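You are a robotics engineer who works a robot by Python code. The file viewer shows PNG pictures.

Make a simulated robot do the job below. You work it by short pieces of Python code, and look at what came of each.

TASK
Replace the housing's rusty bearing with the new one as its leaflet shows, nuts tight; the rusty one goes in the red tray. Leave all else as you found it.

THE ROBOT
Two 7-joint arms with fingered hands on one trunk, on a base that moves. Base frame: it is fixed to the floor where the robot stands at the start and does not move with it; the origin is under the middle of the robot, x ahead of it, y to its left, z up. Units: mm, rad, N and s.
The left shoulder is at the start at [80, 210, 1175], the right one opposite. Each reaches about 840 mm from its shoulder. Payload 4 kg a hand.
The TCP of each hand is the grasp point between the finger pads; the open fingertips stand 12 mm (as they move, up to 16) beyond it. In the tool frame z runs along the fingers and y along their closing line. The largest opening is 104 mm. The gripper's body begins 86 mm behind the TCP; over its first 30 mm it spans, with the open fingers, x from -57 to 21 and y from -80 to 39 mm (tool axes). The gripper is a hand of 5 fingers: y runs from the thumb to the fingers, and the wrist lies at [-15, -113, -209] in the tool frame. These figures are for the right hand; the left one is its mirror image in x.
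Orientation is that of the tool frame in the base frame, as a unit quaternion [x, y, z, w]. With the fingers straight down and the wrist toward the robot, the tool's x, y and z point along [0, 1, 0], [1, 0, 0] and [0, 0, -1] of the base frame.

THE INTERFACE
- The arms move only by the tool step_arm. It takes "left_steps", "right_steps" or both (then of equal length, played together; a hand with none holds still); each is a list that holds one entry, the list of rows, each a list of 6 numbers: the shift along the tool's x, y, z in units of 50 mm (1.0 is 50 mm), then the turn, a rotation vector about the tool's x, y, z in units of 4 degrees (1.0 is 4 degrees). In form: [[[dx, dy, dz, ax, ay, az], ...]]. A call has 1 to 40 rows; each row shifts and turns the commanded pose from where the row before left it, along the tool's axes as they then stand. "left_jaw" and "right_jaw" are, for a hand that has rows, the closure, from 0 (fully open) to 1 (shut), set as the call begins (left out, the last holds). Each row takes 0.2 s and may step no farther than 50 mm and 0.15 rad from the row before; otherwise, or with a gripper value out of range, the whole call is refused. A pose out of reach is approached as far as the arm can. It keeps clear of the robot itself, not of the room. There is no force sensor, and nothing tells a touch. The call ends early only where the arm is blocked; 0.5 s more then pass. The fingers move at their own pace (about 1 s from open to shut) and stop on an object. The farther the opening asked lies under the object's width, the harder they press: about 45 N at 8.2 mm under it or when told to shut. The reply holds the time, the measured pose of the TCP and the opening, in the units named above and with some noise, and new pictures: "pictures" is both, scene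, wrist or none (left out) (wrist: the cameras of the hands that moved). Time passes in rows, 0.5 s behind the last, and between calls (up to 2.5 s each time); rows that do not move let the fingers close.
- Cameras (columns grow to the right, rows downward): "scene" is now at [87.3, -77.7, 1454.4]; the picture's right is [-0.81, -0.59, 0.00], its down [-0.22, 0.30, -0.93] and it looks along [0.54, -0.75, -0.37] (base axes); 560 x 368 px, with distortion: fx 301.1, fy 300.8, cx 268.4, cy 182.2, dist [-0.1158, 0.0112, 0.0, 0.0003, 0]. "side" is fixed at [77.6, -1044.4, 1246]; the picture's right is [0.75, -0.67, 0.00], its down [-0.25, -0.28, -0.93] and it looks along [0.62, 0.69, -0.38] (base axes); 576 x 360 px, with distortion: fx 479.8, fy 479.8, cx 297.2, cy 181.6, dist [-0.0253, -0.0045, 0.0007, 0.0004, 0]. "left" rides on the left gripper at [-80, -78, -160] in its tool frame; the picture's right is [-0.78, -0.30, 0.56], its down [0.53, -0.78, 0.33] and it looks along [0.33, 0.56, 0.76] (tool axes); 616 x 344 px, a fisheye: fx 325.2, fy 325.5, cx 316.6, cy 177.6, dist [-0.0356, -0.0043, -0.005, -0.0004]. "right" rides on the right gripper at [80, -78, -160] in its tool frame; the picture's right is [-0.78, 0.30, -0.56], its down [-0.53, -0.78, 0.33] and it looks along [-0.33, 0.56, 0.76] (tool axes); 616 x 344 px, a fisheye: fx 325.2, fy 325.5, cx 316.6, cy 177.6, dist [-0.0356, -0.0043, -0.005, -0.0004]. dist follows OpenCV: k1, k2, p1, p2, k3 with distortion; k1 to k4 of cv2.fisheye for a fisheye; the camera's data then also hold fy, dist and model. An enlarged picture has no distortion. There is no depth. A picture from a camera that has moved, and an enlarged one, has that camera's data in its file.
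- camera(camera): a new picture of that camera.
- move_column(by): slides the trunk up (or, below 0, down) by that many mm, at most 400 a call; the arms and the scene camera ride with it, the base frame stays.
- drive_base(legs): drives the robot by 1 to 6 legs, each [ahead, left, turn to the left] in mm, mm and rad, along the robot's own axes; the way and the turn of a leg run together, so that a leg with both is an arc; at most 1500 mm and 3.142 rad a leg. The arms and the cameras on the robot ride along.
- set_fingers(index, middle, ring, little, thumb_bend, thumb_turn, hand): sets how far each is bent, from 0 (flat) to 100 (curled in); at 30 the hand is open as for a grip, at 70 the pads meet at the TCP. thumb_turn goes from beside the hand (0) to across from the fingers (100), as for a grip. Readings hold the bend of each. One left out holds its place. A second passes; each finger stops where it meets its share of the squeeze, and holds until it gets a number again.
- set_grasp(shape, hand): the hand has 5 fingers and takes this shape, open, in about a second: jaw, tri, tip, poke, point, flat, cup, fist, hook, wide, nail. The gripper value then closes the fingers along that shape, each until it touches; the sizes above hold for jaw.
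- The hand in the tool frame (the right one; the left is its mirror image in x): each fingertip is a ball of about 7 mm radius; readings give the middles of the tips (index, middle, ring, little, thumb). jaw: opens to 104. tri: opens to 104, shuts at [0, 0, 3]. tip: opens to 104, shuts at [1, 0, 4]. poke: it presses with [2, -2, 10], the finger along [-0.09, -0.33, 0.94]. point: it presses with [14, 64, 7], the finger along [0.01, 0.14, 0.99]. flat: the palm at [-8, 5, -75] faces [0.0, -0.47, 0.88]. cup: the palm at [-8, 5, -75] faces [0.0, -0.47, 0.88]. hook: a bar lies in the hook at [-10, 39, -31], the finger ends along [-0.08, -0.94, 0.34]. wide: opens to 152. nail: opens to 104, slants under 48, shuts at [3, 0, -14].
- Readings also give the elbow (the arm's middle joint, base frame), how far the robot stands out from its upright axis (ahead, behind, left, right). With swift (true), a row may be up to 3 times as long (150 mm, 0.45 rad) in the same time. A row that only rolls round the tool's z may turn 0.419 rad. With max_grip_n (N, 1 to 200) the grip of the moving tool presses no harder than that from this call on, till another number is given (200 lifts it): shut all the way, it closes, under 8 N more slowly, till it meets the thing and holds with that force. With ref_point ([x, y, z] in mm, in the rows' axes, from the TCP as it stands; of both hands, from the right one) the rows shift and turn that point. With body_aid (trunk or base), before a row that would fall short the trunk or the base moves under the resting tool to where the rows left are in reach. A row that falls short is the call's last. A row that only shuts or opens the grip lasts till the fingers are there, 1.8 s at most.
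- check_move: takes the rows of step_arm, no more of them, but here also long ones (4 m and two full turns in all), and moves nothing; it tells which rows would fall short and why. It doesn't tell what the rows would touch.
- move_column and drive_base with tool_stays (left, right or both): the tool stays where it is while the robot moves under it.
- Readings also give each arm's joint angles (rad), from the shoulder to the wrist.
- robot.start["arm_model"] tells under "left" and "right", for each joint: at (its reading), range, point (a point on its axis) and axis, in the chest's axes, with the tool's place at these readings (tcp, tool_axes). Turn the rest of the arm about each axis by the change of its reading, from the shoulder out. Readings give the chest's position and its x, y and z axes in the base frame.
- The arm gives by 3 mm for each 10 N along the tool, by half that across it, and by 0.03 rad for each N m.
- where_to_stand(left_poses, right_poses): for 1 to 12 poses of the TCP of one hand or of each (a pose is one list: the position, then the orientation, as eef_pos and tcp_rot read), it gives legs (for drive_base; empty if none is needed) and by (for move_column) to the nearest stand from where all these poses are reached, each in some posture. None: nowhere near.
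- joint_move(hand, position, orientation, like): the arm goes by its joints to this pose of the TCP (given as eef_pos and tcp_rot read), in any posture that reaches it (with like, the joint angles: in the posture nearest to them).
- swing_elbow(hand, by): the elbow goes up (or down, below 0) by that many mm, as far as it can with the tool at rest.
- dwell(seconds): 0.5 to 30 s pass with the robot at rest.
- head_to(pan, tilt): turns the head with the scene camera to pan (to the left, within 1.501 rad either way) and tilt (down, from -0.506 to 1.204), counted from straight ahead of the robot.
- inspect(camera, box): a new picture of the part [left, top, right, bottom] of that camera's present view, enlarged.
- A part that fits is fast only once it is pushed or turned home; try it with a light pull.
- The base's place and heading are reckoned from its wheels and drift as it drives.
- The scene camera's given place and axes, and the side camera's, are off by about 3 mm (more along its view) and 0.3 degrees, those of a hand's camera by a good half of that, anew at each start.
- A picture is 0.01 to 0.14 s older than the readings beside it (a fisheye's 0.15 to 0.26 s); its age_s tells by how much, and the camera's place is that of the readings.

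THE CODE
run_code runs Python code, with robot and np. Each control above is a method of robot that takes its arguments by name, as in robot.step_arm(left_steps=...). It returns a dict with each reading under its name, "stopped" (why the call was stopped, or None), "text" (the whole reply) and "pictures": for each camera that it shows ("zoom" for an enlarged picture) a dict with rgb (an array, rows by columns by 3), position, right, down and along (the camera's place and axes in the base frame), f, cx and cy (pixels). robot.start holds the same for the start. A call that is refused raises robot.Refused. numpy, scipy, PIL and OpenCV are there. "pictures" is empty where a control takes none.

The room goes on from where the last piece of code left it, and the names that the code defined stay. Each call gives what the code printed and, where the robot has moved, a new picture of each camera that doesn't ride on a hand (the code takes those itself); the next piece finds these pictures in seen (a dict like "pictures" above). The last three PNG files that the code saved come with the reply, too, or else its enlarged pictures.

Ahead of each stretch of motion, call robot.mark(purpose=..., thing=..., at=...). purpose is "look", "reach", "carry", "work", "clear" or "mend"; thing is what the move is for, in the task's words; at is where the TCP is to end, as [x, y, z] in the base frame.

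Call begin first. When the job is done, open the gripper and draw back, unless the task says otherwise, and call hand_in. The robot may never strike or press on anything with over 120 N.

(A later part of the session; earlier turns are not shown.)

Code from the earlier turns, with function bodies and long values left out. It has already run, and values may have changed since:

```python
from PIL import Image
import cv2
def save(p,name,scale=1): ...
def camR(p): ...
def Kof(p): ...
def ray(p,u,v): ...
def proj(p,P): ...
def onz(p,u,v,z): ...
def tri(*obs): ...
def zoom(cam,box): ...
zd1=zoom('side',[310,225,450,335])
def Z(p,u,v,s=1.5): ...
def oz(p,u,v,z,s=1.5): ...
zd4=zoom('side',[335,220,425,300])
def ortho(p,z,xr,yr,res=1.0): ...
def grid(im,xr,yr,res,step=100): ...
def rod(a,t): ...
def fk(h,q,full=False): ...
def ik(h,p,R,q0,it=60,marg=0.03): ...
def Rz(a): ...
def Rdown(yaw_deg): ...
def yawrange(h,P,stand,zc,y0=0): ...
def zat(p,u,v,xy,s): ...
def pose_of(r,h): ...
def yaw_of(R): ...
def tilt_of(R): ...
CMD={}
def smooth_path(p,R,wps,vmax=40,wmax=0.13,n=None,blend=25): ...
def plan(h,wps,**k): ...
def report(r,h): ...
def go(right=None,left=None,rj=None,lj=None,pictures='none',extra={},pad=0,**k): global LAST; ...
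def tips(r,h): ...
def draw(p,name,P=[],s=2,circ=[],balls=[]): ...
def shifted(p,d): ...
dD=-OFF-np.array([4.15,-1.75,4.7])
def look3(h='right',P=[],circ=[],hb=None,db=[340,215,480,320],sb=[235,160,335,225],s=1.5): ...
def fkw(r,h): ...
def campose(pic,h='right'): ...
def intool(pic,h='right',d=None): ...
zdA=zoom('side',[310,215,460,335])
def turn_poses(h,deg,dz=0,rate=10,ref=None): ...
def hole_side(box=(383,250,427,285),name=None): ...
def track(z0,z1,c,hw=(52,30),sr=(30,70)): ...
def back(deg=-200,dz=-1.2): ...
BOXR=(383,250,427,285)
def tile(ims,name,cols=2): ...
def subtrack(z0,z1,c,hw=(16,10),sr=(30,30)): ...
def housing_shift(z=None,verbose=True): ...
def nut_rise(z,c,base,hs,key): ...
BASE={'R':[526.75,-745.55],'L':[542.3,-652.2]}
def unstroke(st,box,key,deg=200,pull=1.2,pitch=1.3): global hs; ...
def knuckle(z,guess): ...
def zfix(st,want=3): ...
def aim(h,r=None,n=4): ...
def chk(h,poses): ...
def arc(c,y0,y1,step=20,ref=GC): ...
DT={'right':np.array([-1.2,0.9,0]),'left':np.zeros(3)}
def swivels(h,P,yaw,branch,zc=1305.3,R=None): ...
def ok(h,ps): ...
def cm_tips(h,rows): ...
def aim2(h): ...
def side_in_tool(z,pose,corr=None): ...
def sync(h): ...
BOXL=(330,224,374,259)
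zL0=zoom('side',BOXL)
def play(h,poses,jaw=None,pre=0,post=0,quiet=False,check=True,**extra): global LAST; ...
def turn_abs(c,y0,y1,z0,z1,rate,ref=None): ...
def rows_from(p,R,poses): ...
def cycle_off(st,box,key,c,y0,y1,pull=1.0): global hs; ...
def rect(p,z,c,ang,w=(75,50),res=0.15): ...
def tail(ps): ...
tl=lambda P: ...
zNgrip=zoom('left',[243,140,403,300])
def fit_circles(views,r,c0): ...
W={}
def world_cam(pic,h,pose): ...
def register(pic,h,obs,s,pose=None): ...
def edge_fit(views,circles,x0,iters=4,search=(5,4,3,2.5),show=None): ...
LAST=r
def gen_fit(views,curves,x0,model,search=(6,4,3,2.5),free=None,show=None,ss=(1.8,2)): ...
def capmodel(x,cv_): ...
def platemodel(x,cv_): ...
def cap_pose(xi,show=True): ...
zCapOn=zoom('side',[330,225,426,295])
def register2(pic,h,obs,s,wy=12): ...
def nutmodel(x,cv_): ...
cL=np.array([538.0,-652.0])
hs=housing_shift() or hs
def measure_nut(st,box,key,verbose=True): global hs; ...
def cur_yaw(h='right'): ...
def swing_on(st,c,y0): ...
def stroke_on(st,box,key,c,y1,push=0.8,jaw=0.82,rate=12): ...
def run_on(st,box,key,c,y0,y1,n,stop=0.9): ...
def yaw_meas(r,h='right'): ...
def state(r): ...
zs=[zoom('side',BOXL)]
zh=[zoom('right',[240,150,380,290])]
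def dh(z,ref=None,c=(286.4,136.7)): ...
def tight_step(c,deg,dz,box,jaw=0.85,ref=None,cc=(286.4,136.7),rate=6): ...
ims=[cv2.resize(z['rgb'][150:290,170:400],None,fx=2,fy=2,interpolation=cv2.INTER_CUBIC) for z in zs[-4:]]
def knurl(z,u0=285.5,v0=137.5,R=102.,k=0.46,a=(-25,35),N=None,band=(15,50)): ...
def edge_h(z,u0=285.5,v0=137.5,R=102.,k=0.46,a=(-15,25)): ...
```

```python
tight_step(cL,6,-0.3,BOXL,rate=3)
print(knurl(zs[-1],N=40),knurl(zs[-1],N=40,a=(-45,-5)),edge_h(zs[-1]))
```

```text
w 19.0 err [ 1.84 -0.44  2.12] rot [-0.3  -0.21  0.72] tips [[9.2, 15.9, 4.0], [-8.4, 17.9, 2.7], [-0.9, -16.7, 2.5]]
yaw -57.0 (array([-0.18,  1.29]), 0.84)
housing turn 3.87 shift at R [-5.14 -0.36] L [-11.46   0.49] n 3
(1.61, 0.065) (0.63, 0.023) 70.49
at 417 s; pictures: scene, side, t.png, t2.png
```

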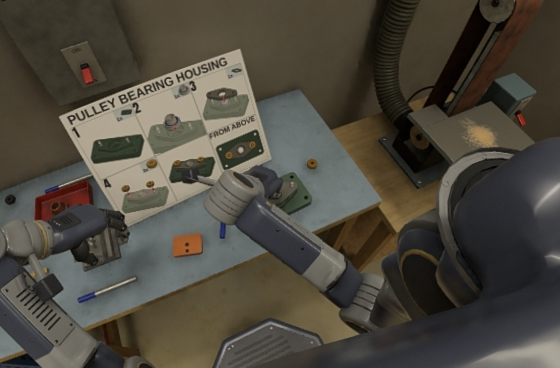

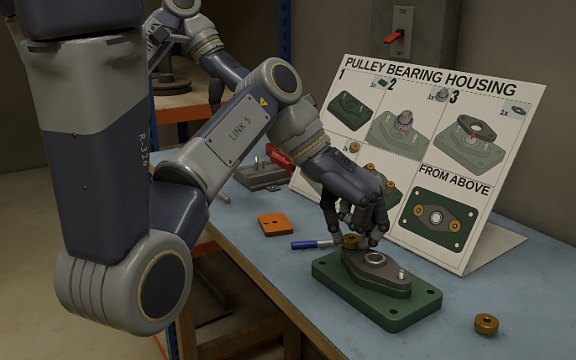

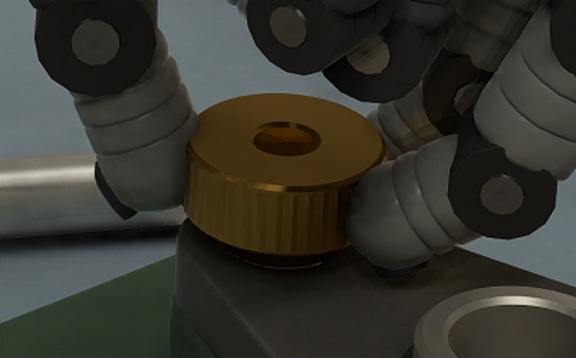

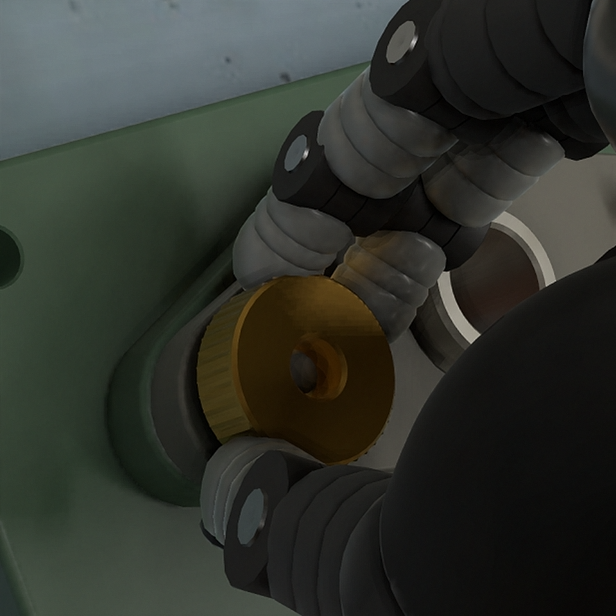

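```python
def tighten(c,box,kn,yend,step=6,dz=-0.15,ref=None,cc=(286.4,136.7),jaw=0.85):
    th0=housing_shift(verbose=False)['th']; k0=kn(zs[-1])[0]
    while cur_yaw()-step>=yend:
        y=cur_yaw(); z=CMD['right'][0][2]
        r=play('right',turn_abs(c,y,y-step,z,z+dz,3),jaw=jaw,quiet=True)
        zs.append(zoom('side',box)); zh.append(zoom('right',[240,150,380,290]))
        h=housing_shift(verbose=False); k=kn(zs[-1]); d=(k0-k[0]+1.5)%9-1.5; k0=k[0]
        print('yaw',y-step,'nut turned %.1f'%d,k,'twist',yaw_meas(r),'w',r['right_grip_width'],'err',r['right_eef_pos']-CMD['right'][0],'housing %.2f'%h['th'],h['C'],dh(zs[-1],ref,cc))
        if abs(h['th']-th0)>0.25 or d<1.2: break
    save(zs[-1],'t.png',1); save(zh[-1],'t2.png',1)
tighten(cL,BOXL,lambda z:knurl(z,N=40,a=(-50,-5)),-81)
```

```text
yaw -63.0 nut turned 3.1 (-2.4, 0.028) twist [-0.2  -0.17  0.43] w 19.0 err [2.15 0.21 3.17] housing 3.87 [-8.3   0.06] (array([0.05, 1.38]), 0.87)
yaw -69.0 nut turned 2.2 (4.43, 0.019) twist [-0.03 -0.47 -0.02] w 17.8 err [ 4.36 -0.53  1.42] housing 6.34 [-11.88   0.71] (array([-12.  ,   8.14]), 0.29)
at 419 s; pictures: scene, side, t.png, t2.png
```

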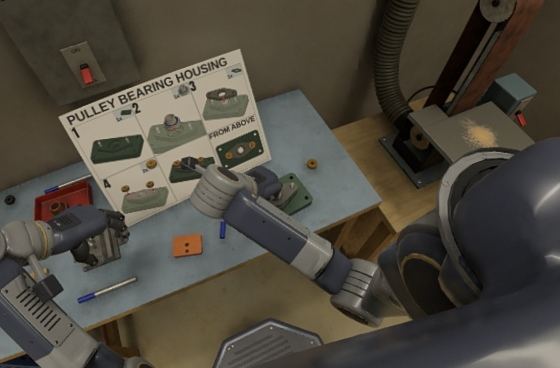

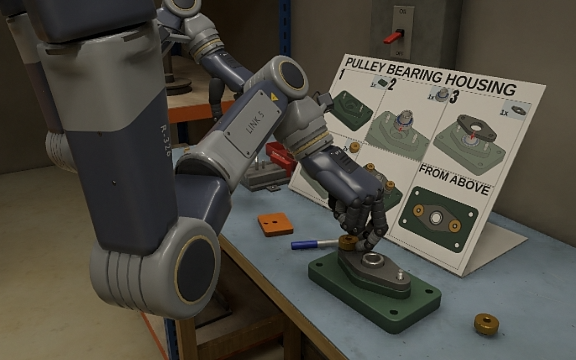

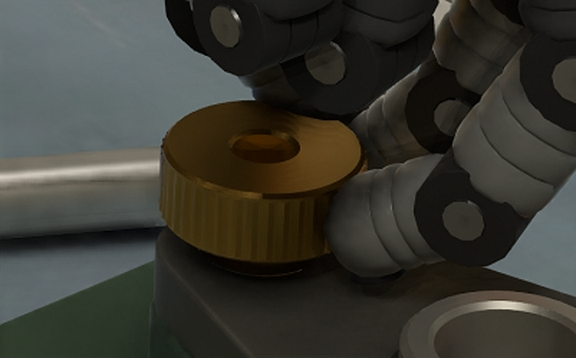

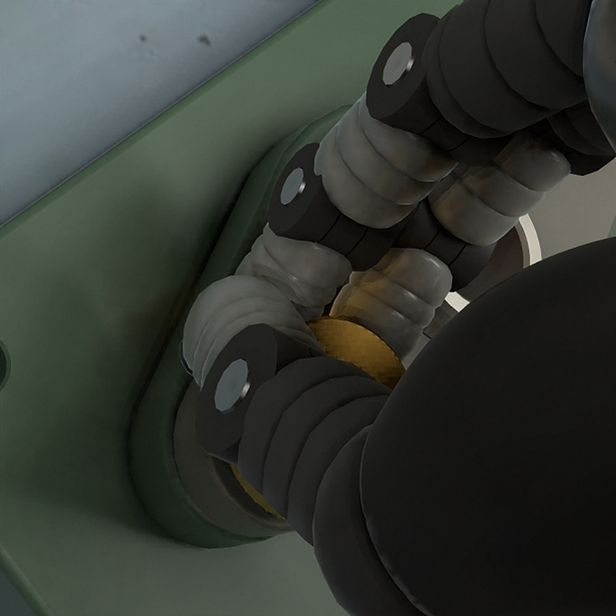

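```python
import linecache
print({k:LAST[k] for k in ('right_bend','right_fingertips','right_grip_width','right_eef_pos')},CMD['right'][0])
keys=sorted([k for k in linecache.cache if k.startswith('code')],key=lambda s:int(s[4:]))
print(keys[-3:],len(keys))
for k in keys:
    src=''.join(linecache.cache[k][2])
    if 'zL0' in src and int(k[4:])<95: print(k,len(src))
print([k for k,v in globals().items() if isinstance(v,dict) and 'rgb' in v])
```

```text
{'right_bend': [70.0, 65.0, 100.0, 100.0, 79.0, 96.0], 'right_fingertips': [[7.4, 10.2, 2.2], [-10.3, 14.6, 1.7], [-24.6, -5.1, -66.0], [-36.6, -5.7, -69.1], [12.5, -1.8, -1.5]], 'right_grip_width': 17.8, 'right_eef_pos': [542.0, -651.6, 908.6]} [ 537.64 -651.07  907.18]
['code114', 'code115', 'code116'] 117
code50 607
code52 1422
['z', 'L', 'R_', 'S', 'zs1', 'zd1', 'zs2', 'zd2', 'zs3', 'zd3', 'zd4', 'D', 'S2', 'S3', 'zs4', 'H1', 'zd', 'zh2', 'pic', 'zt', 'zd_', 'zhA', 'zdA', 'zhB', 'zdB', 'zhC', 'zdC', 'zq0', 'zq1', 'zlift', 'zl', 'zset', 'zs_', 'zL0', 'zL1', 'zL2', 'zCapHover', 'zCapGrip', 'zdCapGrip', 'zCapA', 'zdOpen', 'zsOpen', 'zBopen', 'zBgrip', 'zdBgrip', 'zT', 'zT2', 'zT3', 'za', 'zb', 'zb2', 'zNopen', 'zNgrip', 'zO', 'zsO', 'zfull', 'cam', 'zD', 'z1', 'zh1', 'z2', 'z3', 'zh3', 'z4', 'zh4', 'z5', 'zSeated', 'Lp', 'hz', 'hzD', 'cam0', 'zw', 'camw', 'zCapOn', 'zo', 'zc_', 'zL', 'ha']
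at 419 s; pictures: none, as the robot has not moved
```

```python
hs_old=hs
hh=[housing_shift(verbose=False) for i in range(4)]
for h in hh: print(h['th'],h['L'],h['R'],h['n'])
hs=dict(th=np.mean([h['th'] for h in hh]),L=np.mean([h['L'] for h in hh],0),R=np.mean([h['R'] for h in hh],0),C=np.mean([h['C'] for h in hh],0))
c0=np.array([286.4,136.7])
print('ref',nut_rise(zL0,c0,BASE['L'],hs_old,'L'))
for i in range(3):
    z=zoom('side',BOXL); d,sc=subtrack(zL0,z,c0,(38,21),(40,20)); print(d,sc,nut_rise(z,c0+d,BASE['L'],hs,'L'))
z=zoom('side',[310,205,460,335]); save(z,'t.png',2)
```

```text
6.347530573210335 [-17.08   1.28] [-6.69  0.12] 3
6.34370878920278 [-17.07   1.28] [-6.69  0.12] 3
6.342816010157272 [-17.07   1.28] [-6.69  0.12] 3
6.345129719684154 [-17.08   1.28] [-6.69  0.12] 3
ref (np.float64(-0.13047855762408744), array(-0.48))
[-33.02  12.36] 0.7132248282432556 (np.float64(-0.33065418650130596), array(-0.37))
[-33.    12.37] 0.7140398621559143 (np.float64(-0.3307828141785194), array(-0.37))
[-33.    12.34] 0.7125791907310486 (np.float64(-0.3265169557341778), array(-0.37))
at 419 s; pictures: t.png
```

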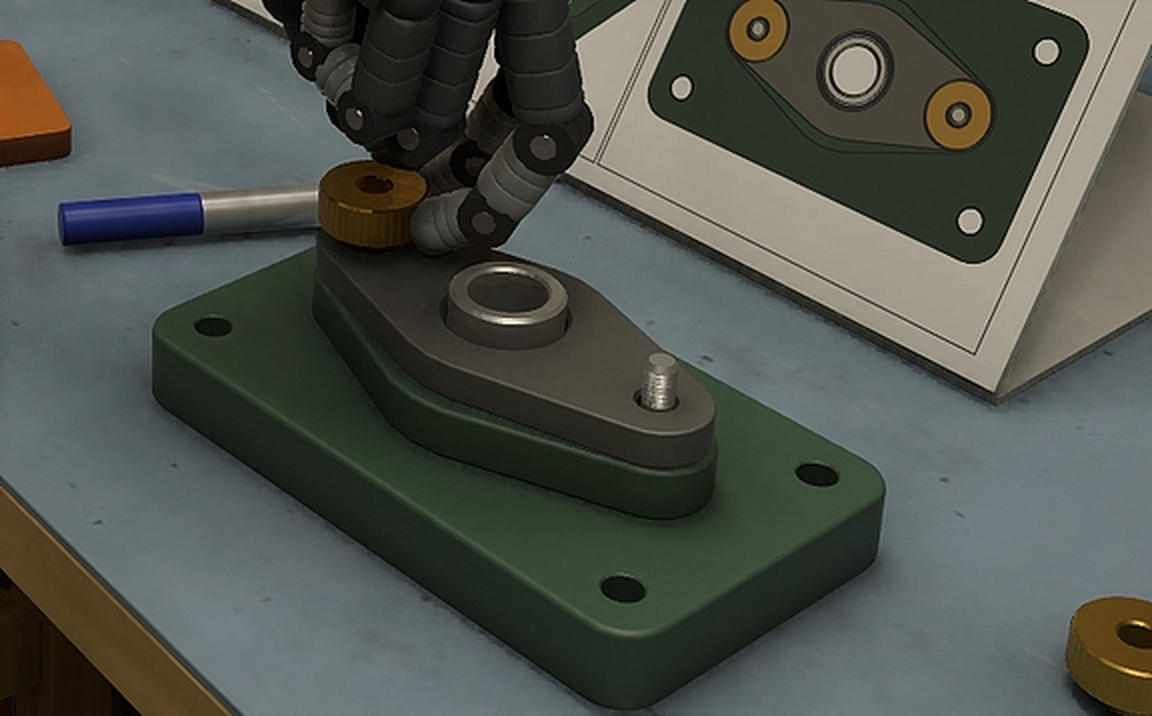

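```python
print(zCapOn['rgb'].shape,zCapOn['f'],zdA['f'],zdA['rgb'].shape)
zn=zoom('side',[310,215,460,335])
def crop(z,P,hw=(30,22),s=3):
    u,v=proj(z,np.array(P,float)); k=z['f']/zdA['f']*3.0
    M=np.array([[k/ (s*3),0,u-hw[0]*k],[0,k/(s*3),v-hw[1]*k]]); 
    return cv2.warpAffine(z['rgb'],M,(int(hw[0]*2*s*3),int(hw[1]*2*s*3)),flags=cv2.INTER_CUBIC|cv2.WARP_INVERSE_MAP)
PR=np.array([526.6,-745.3,900.])
ims=[crop(zdA,PR),crop(zCapOn,PR+np.r_[hs_old['R'],0]),crop(zn,PR+np.r_[hs['R'],0])]
Image.fromarray(np.clip(np.hstack(ims)*1.6,0,255).astype(np.uint8)).save('t.png')
```

```text
(358, 576, 3) 2445.9 1425.2 (358, 576, 3)
Traceback (most recent call last):
  File "code119", line 8, in <module>
    ims=[crop(zdA,PR),crop(zCapOn,PR+np.r_[hs_old['R'],0]),crop(zn,PR+np.r_[hs['R'],0])]
         ~~~~^^^^^^^^
  File "code119", line 4, in crop
    u,v=proj(z,np.array(P,float)); k=z['f']/zdA['f']*3.0
    ^^^
ValueError: not enough values to unpack (expected 2, got 1)
at 419 s; pictures: 905_zoom.png
```

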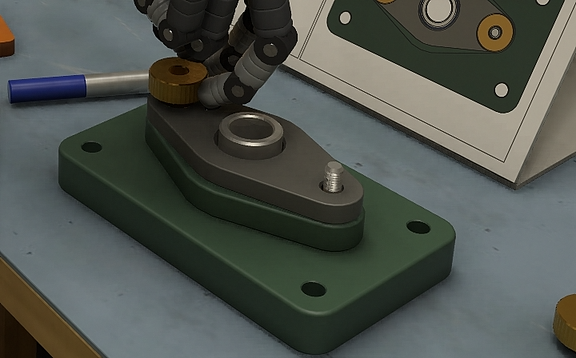

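```python
def crop(z,P,hw=(70,55),s=3):
    u,v=np.ravel(proj(z,np.array(P,float)))[:2]; k=z['f']/zdA['f']
    M=np.array([[k/s,0,u-hw[0]*k],[0,k/s,v-hw[1]*k]]); 
    return cv2.warpAffine(z['rgb'],M,(int(hw[0]*2*s),int(hw[1]*2*s)),flags=cv2.INTER_CUBIC|cv2.WARP_INVERSE_MAP)
PR=np.array([526.6,-745.3,900.])
zn2=zoom('side',[360,245,440,315])
ims=[crop(zdA,PR),crop(zCapOn,PR+np.r_[hs_old['R'],0]),crop(zn2,PR+np.r_[hs['R'],0])]
Image.fromarray(np.clip(np.hstack(ims)*1.6,0,255).astype(np.uint8)).save('t.png')
```

```text
at 419 s; pictures: t.png
```

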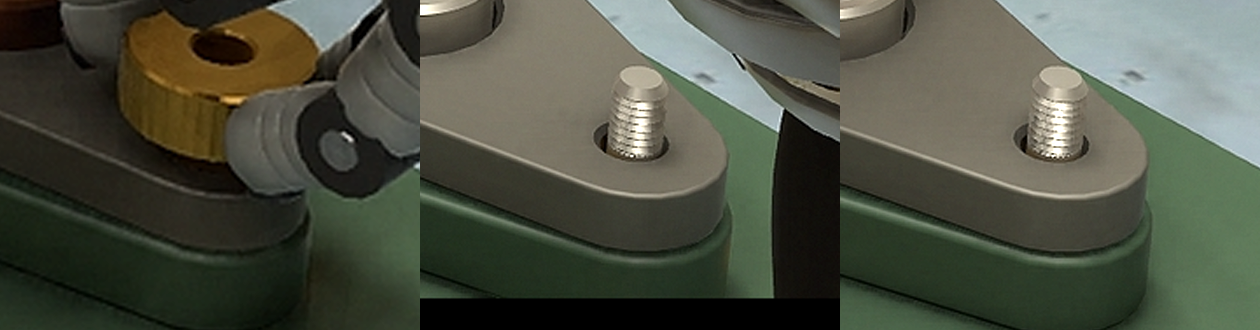

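```python
side_pos=np.array(zdA['position'])
names=[k for k,v in list(globals().items()) if isinstance(v,dict) and 'rgb' in v and 'position' in v and np.linalg.norm(np.array(v['position'])-side_pos)<1]
PL=np.r_[BASE['L'],920.0]; PRn=np.r_[BASE['R'],920.0]
for k in names:
    z=globals()[k]; print(k,round(z['f']),np.ravel(proj(z,PL)).round(),np.ravel(proj(z,PRn)).round())
print(BASE)
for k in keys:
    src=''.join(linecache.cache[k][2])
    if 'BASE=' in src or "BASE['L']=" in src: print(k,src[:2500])
```

```text
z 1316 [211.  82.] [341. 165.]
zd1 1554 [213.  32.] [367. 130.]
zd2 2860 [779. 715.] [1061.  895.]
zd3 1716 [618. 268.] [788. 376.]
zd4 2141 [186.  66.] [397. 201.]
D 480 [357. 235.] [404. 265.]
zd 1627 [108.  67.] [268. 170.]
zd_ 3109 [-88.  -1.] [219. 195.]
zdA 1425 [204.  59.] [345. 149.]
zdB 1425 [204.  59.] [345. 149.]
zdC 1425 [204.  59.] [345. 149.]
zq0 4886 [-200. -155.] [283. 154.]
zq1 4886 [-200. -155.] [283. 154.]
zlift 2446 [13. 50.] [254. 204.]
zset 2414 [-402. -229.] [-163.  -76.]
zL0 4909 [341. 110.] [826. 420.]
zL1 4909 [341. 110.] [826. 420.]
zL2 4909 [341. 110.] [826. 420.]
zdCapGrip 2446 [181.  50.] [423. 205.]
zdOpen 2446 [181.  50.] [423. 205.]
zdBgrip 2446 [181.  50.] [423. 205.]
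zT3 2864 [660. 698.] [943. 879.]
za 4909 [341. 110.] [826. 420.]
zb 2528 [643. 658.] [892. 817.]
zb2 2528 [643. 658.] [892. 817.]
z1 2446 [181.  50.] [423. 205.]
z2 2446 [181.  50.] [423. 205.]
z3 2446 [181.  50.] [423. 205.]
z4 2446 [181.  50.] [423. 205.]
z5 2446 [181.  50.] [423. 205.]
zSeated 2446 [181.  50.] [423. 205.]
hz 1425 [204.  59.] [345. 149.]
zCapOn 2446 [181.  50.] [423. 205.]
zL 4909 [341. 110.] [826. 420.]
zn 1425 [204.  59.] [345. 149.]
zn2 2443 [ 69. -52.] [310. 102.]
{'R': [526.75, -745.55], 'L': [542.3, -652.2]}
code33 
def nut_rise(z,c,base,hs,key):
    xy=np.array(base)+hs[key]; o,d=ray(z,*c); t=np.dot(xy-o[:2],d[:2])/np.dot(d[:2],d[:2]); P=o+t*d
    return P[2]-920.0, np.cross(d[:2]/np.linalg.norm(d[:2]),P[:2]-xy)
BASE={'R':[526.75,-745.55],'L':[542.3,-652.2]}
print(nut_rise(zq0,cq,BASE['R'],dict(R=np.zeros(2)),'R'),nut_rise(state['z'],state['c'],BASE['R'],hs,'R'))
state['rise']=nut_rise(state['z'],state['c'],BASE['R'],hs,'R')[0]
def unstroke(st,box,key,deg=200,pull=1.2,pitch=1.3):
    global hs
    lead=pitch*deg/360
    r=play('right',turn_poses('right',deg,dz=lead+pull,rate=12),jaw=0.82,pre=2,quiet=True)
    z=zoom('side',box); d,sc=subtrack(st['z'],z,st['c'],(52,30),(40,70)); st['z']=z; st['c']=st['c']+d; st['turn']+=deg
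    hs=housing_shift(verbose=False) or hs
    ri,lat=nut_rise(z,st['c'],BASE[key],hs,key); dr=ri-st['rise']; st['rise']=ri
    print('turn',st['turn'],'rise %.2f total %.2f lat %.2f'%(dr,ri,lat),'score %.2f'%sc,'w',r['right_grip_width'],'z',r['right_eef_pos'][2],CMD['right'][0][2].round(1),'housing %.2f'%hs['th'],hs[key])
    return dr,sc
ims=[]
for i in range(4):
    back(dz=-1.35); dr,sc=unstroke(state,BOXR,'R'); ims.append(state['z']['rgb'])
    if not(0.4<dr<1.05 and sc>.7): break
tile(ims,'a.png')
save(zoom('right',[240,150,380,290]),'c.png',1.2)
at 419 s; pictures: none, as the robot has not moved
```

```python
def warp_top(z,key,h,zz=920.0,half=18,res=0.1):
    o,d=ray(zdA,204,59); ang=np.arctan2(d[1],d[0])
    g=np.arange(-half,half,res); X,Y=np.meshgrid(g,-g)
    a=np.array([np.cos(ang),np.sin(ang)]); rt=np.array([a[1],-a[0]])
    c=np.array(BASE[key])+(h[key] if h else 0)
    P=np.c_[c[0]+X.ravel()*rt[0]+Y.ravel()*a[0],c[1]+X.ravel()*rt[1]+Y.ravel()*a[1],np.full(X.size,zz)]
    uv=np.array(proj(z,P)); uv=uv if uv.shape[1]==2 else uv.T
    return cv2.remap(z['rgb'],uv[:,0].reshape(X.shape).astype(np.float32),uv[:,1].reshape(X.shape).astype(np.float32),cv2.INTER_CUBIC)
zNow=zoom('side',BOXL)
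items=[('zd4',zd4,None),('zdA',zdA,None),('zd1',zd1,None),('zL0',zL0,hs_old),('tight-63',zs[-2],hs_old),('now',zNow,hs)]
ims=[]
for n,z,h in items:
    w=np.clip(warp_top(z,'L',h)*1.8,0,255).astype(np.uint8).copy(); cv2.putText(w,n,(5,20),0,.6,(255,255,255)); 
    cv2.circle(w,(180,180),135,(0,255,0),1); cv2.circle(w,(180,180),45,(0,255,0),1); ims.append(w)
Image.fromarray(np.vstack([np.hstack(ims[:3]),np.hstack(ims[3:])])).save('t.png')
```

```text
at 419 s; pictures: t.png
```

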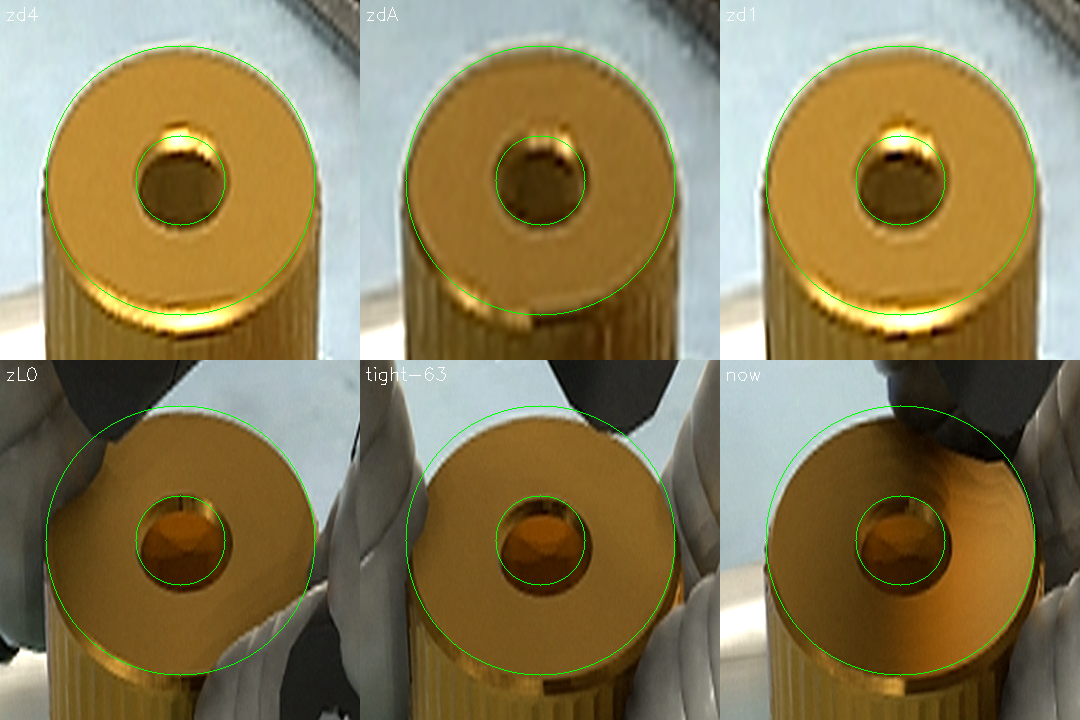

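```python
zb_=zoom('side',[462,303,512,345]); save(zb_,'a.png',1.5)
zr_=zoom('side',BOXR); save(zr_,'b.png',1.5)
print('stud R now',W['studR']+np.r_[hs['R']-hs_old['R'],0])
def elbow_at(P,yaw,q0):
    c=np.array(LAST['chest position']); Rb=Rz(-0.1348); pl=Rb.T@(np.array(P)-c); Rl=Rb.T@Rdown(yaw)
    q,ok_=ik('right',pl,Rl,np.array(q0),100,0.0); J=fk('right',q,True)[2]; return q,ok_,c+Rb@J[3],c+Rb@J[5]
q115=[0.44,0.54,-0.56,1.32,0.93,-2.01,-1.81]
for P,yaw in (([538,-652,911],115),([527,-747,925],100),([527,-747,925],85),([527,-747,911],100),([573,-849,864],100),([573,-849,864],60)):
    q,o_,e,w=elbow_at(P,yaw,q115); print(P,yaw,q,o_,'elbow',e.round(),np.ravel(proj(shifted(seen['side'],dD),e)).round(),'wrist',w.round(),'tcp px',np.ravel(proj(shifted(seen['side'],dD),np.array(P,float))).round())
```

```text
stud R now [ 526.99 -747.99  907.5 ]
[538, -652, 911] 115 [ 0.45  0.54 -0.58  1.32  0.93 -2.01 -1.81] True elbow [ 310. -750. 1039.] [265. 234.] wrist [ 600. -748. 1120.] tcp px [351. 238.]
[527, -747, 925] 100 [ 0.82  0.59 -0.73  1.35  1.05 -1.99 -1.76] True elbow [ 279. -799. 1048.] [272. 258.] wrist [ 561. -856. 1134.] tcp px [401. 258.]
[527, -747, 925] 85 [ 0.73  0.46 -0.46  1.45  0.89 -1.98 -1.63] True elbow [ 270. -759. 1029.] [234. 264.] wrist [ 532. -861. 1134.] tcp px [401. 258.]
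[527, -747, 911] 100 [ 0.78  0.56 -0.66  1.32  0.98 -1.99 -1.81] True elbow [ 280. -786. 1042.] [263. 259.] wrist [ 561. -856. 1120.] tcp px [400. 268.]
[573, -849, 864] 100 [ 0.65  0.83 -0.46  0.67  0.85 -1.86 -2.21] True elbow [ 341. -819. 1090.] [348. 195.] wrist [ 607. -958. 1073.] tcp px [488. 321.]
[573, -849, 864] 60 [ 0.77  0.57 -0.31  1.06  0.81 -1.66 -1.63] True elbow [ 285. -782. 1042.] [265. 254.] wrist [ 529. -955. 1073.] tcp px [488. 321.]
at 419 s; pictures: a.png, b.png
```

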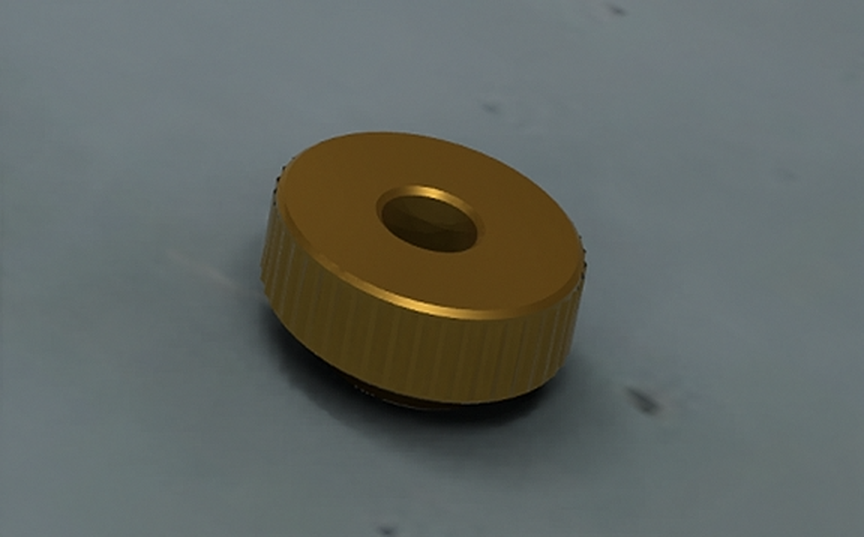

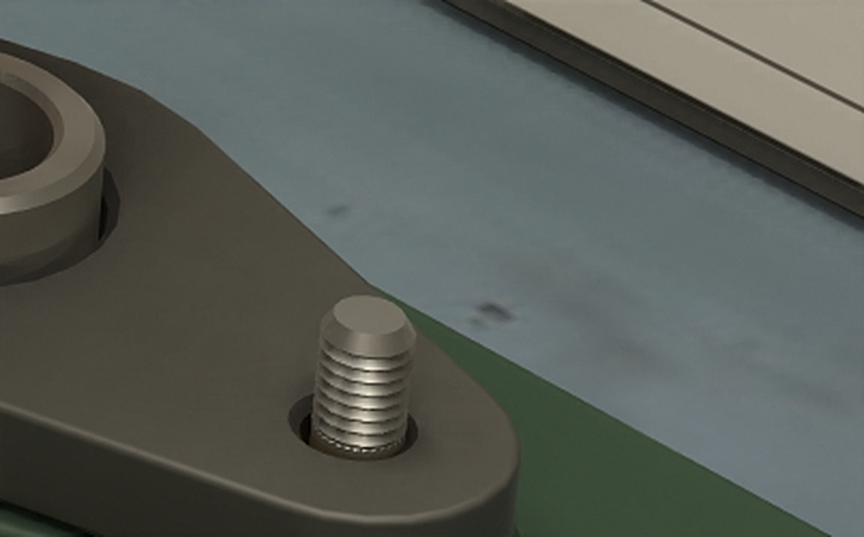

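```python
zbD=shifted(zb_,dD); nR=oz(zbD,430,218,865.3,1.5); print(nR)
draw(zbD,'a.png',[nR],s=1.5,circ=[(nR,12.9),(nR,4.4),(nR-[0,0,9.5],13.6),(nR-[0,0,15.5],8.7)])
zrD=shifted(zr_,dD); sR=oz(zrD,368,316,907.5,1.5); print(sR)
draw(zrD,'b.png',[sR],s=1.5,circ=[(sR,3),(sR-[0,0,11],4.9)])
```

```text
[ 571.57 -848.34  865.3 ]
[ 526.83 -748.16  907.5 ]
at 419 s; pictures: a.png, b.png
```

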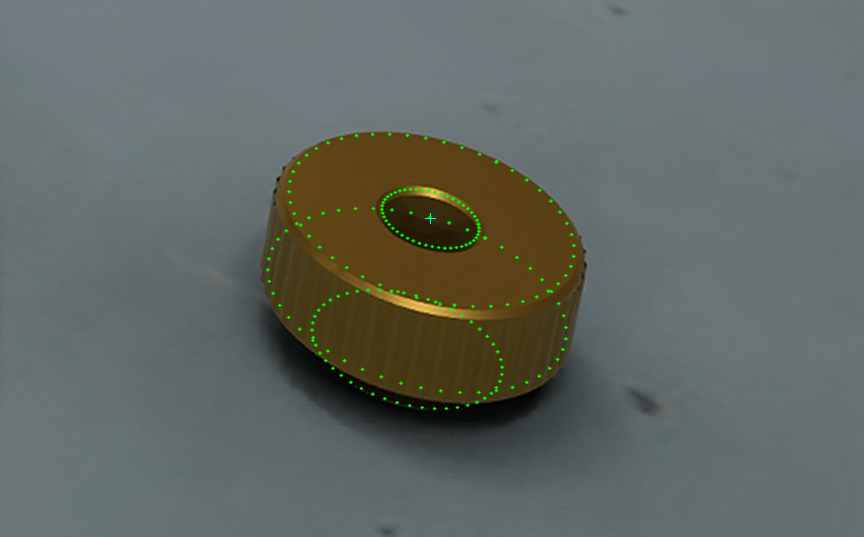

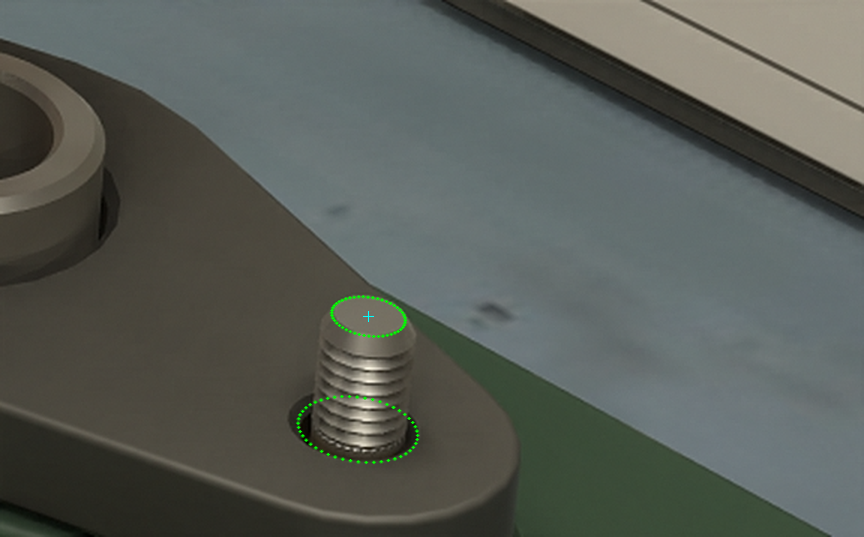

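```python
robot.mark(purpose='clear',thing='the left nut',at=[538,-651,927])
sync('right'); p,R=CMD['right']
r=play('right',[(p+[1.5,0,7],R),(p+[2,0,20],R)],quiet=True)
robot.mark(purpose='reach',thing='the right nut',at=[572,-848,864])
YP=25
ps=smooth_path(*CMD['right'],[(p+[4,-14,36],Rdown(-60)),(np.r_[565,-822,936],Rdown(10)),(nR+[0,4,40],Rdown(YP-3)),(nR+[0,0,17],Rdown(YP))],vmax=34,wmax=0.145,blend=22)
r=play('right',ps,jaw=0.6); print(len(ps),r['right_joint angles'],r['right_elbow'],sync('right'))
hs=housing_shift() or hs
zh_=zoom('right',[230,150,380,300]); zt=intool(zh_,d=DT['right'])
p,R=CMD['right']; c=R.T@(nR-p); print(c)
draw(zt,'a.png',[c],s=1.6,circ=[(c,13.4)],balls=np.array(LAST['right_fingertips'])[[0,1,4]])
z=zoom('side',[440,275,536,345]); draw(shifted(z,dD),'b.png',[nR],s=2,balls=tips(LAST,'right')[[0,1,4]]);
zLt=zoom('side',BOXL); save(zLt,'c.png',1)
d,sc=subtrack(zL0,zLt,c0,(38,21),(40,20)); print(d,sc,nut_rise(zLt,c0+d,BASE['L'],hs,'L'))
```

```text
right pos [ 571.1 -849.2  879.2] yaw 25.0 tilt [0.06 0.1 ] | err [-0.47 -0.86 -3.1 ] [ 0.1  -0.06  0.  ] w 41.6 elb [248.0, -724.7, 1010.6] t 422.7 
13 [0.719, 0.328, -0.164, 1.429, 0.635, -1.459, -1.103] [248.0, -724.7, 1010.6] (array([-0.02,  0.34, -0.3 ]), array([ 0.  ,  0.  , -0.06]))
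housing turn 7.28 shift at R [-7.05  0.35] L [-18.98   1.59] n 2
[-0.32 -0.13 16.7 ]
[-39.46 -20.  ] 0.3238079249858856 (np.float64(5.261620529283277), array(-0.79))
at 423 s; pictures: scene, side, a.png, b.png, c.png
```

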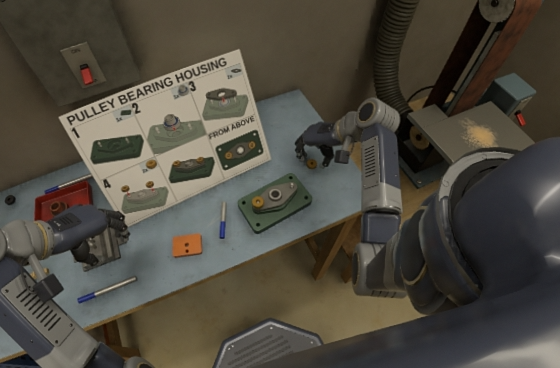

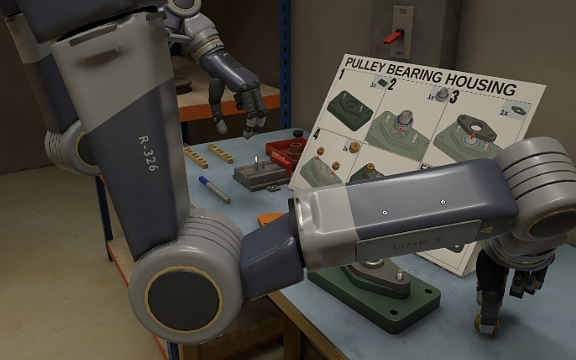

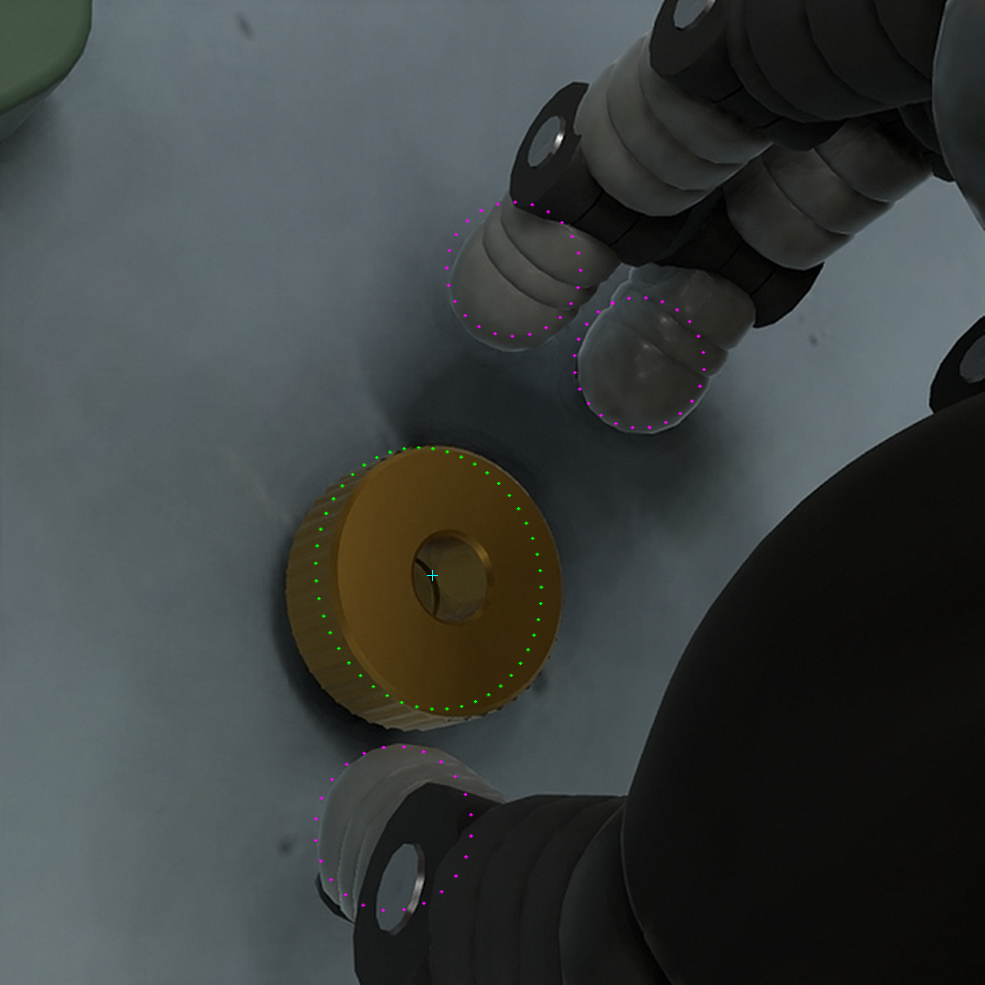

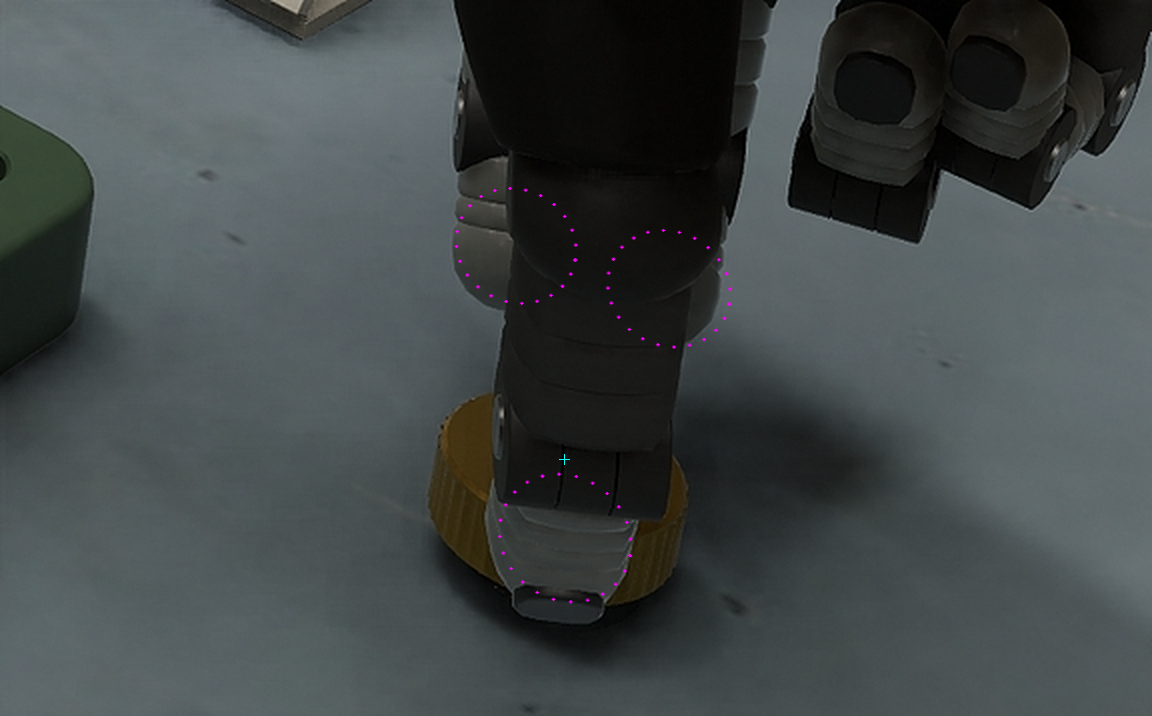

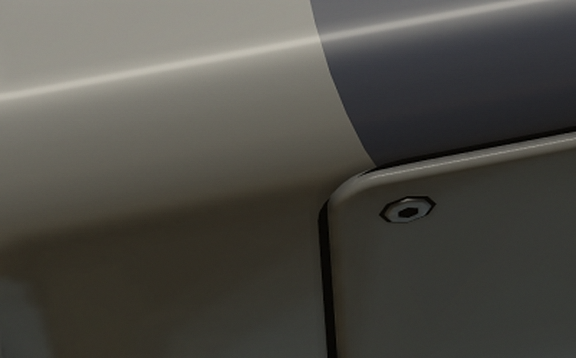

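```python
c=oz(zt,453,576,14.2,1.6); print(c)
p,R=CMD['right']; err=np.array(LAST['right_eef_pos'])-p
g=p+R@(c-np.array([-0.4,0.7,-1.3]))+0.5*err; print(g)
r=play('right',[(np.r_[g[:2],p[2]-6],R),(np.r_[g[:2],g[2]+3],R),(g,R)],jaw=0.63)
zo=zoom('right',[240,150,380,290]); save(zo,'a.png',1.2)
```

```text
[-1.44 -0.14 14.2 ]
[ 571.  -849.9  865.1]
right pos [ 569.4 -849.9  864.1] yaw 24.9 tilt [0.06 0.1 ] | err [-1.6 -0.  -1. ] [ 0.1  -0.06 -0.03] w 37.9 elb [243.1, -726.9, 1012.0] t 423.6
at 424 s; pictures: scene, side, a.png
```

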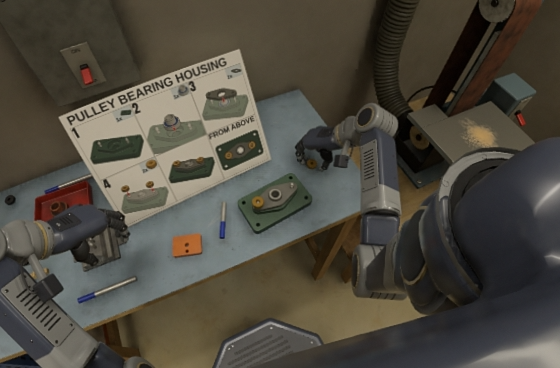

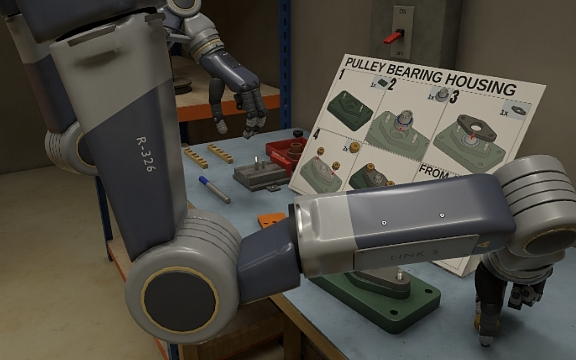

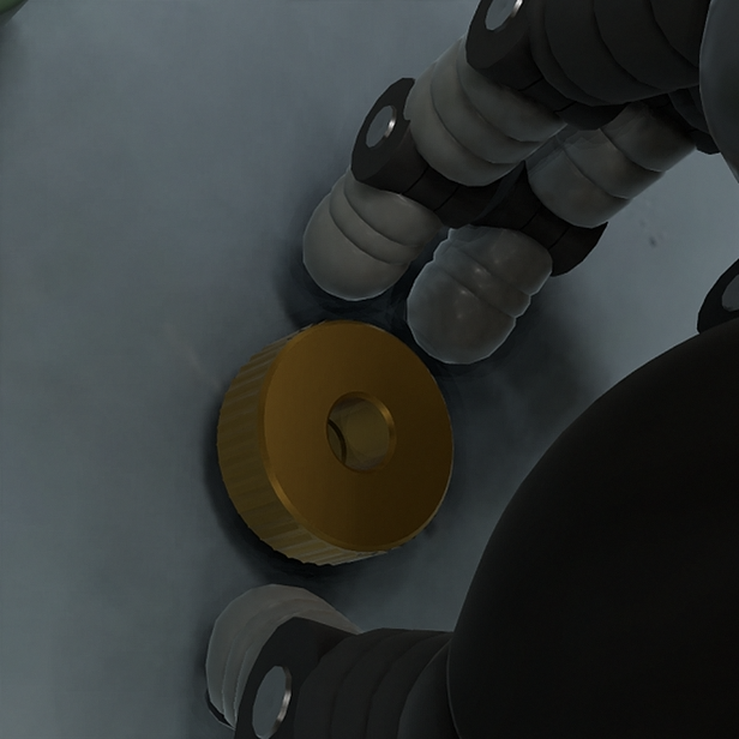

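```python
r=play('right',[],jaw=0.82,pre=2); print(r['right_fingertips'])
zg_=zoom('right',[240,150,380,290]); save(zg_,'a.png',1.2); save(zoom('side',[455,295,525,350]),'b.png',1.5); save(zNgrip,'c.png',1.2)
```

```text
right pos [ 569.4 -849.7  864.4] yaw 24.9 tilt [0.16 0.03] | err [-1.6  0.2 -0.7] [ 0.03 -0.16 -0.03] w 18.8 elb [243.1, -726.9, 1012.0] t 425.1 
[[8.7, 15.8, 4.7], [-8.2, 16.7, 3.6], [-24.9, -6.8, -61.5], [-35.9, -7.9, -67.6], [0.2, -17.5, 3.0]]
at 425 s; pictures: scene, side, a.png, b.png, c.png
```

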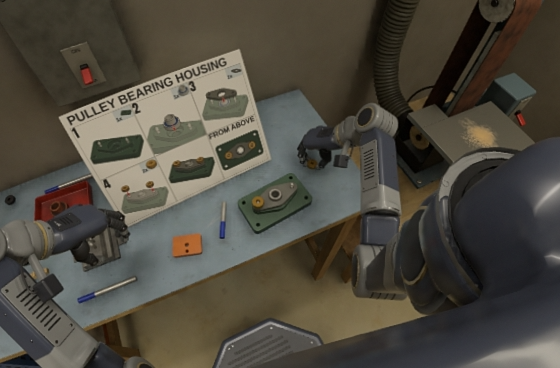

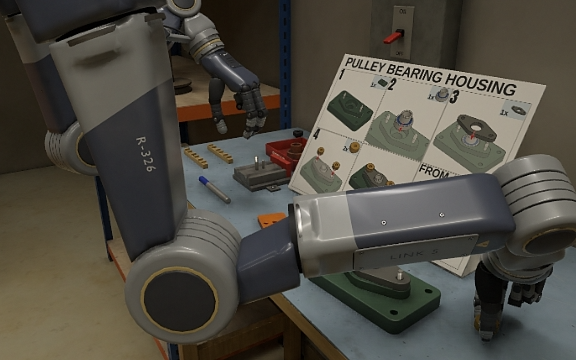

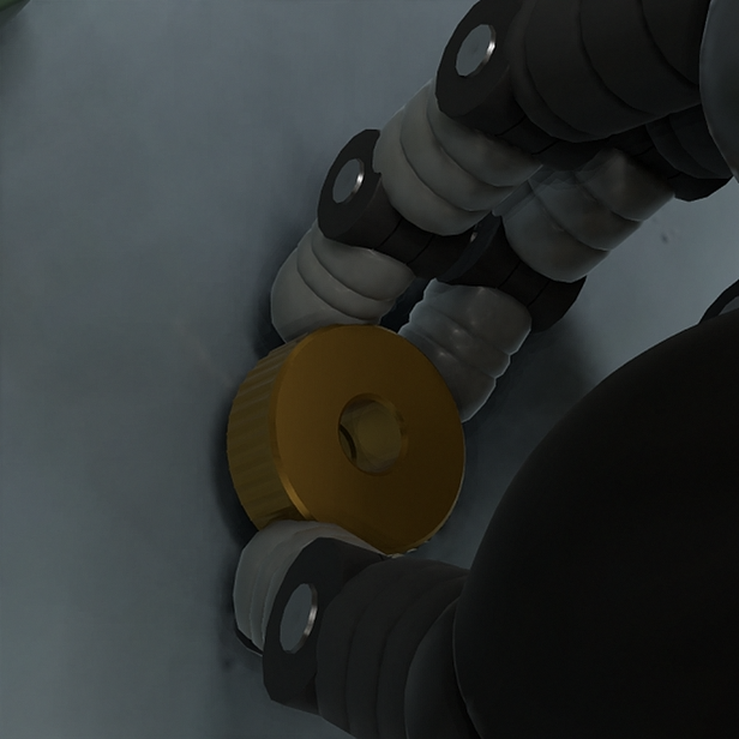

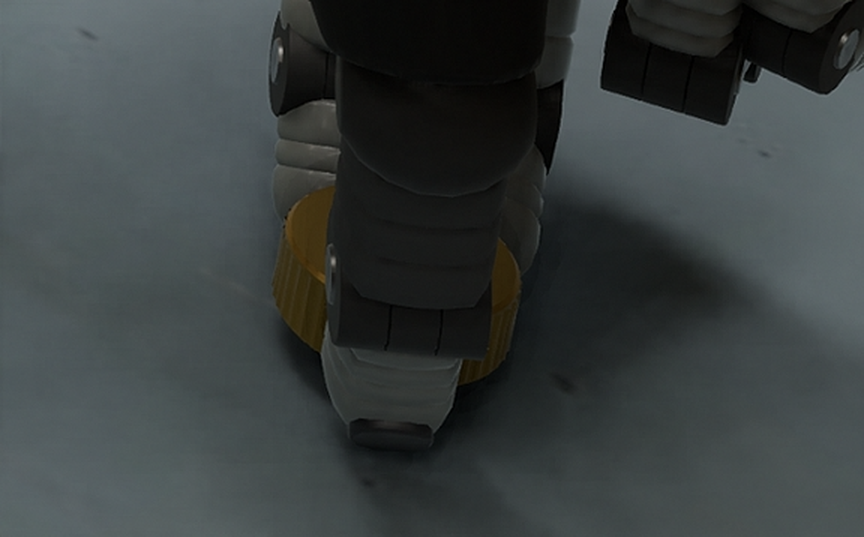

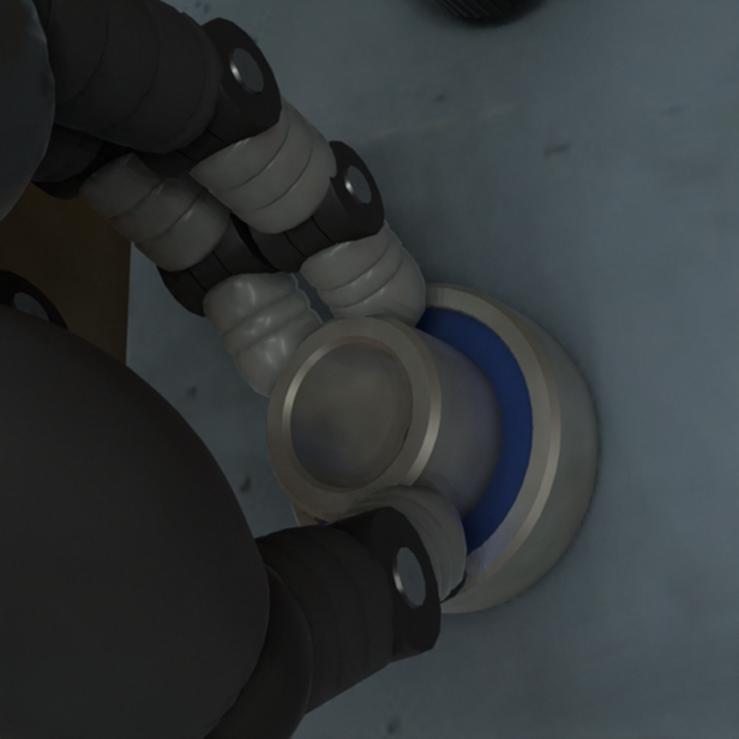

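```python
robot.mark(purpose='carry',thing='the right nut',at=[527,-747,917])
sync('right'); p,R=CMD['right']; sRw=np.array([526.7,-747.5]); YS=100
up=[(p+[0,0,5],R),(p+[0,0,22],R)]
ps=up+smooth_path(*up[-1],[(p+[-5,12,64],Rdown(38)),(np.r_[sRw+[10,-24],934],Rdown(80)),(np.r_[sRw,932],Rdown(95)),(np.r_[sRw,927.5],Rdown(YS))],vmax=30,wmax=0.145,blend=15)
r=play('right',ps); print(len(ps),r['right_joint angles'],r['right_fingertips'],sync('right'))
print(ok('right',[(CMD['right'][0]-[0,0,10],CMD['right'][1])]+turn_abs(sRw,100,-95,917,915,12)+turn_abs(sRw,-95,100,915,916,16)))
zh_=zoom('right',[215,135,385,305]); save(zh_,'a.png',1.7)
z=zoom('side',[372,235,432,285]); save(z,'b.png',2)
hs=housing_shift() or hs
```

```text
right pos [ 527.4 -749.4  928.5] yaw 99.8 tilt [-0.47  0.08] | err [ 0.7 -1.9  1. ] [ 0.07  0.47 -0.24] w 20.2 elb [280.9, -793.0, 1047.3] t 428.2 
13 [0.78, 0.593, -0.661, 1.346, 1.018, -2.023, -1.756] [[8.7, 15.8, 4.7], [-8.4, 16.2, 4.2], [-25.0, -3.7, -65.1], [-36.9, -5.5, -70.3], [-0.4, -19.9, 3.5]] (array([-0.05,  0.  ,  0.5 ]), array([ 0.  ,  0.  , -0.02]))
OK
housing turn 7.33 shift at R [-6.95  0.38] L [-18.95   1.62] n 2
at 428 s; pictures: scene, side, a.png, b.png
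```

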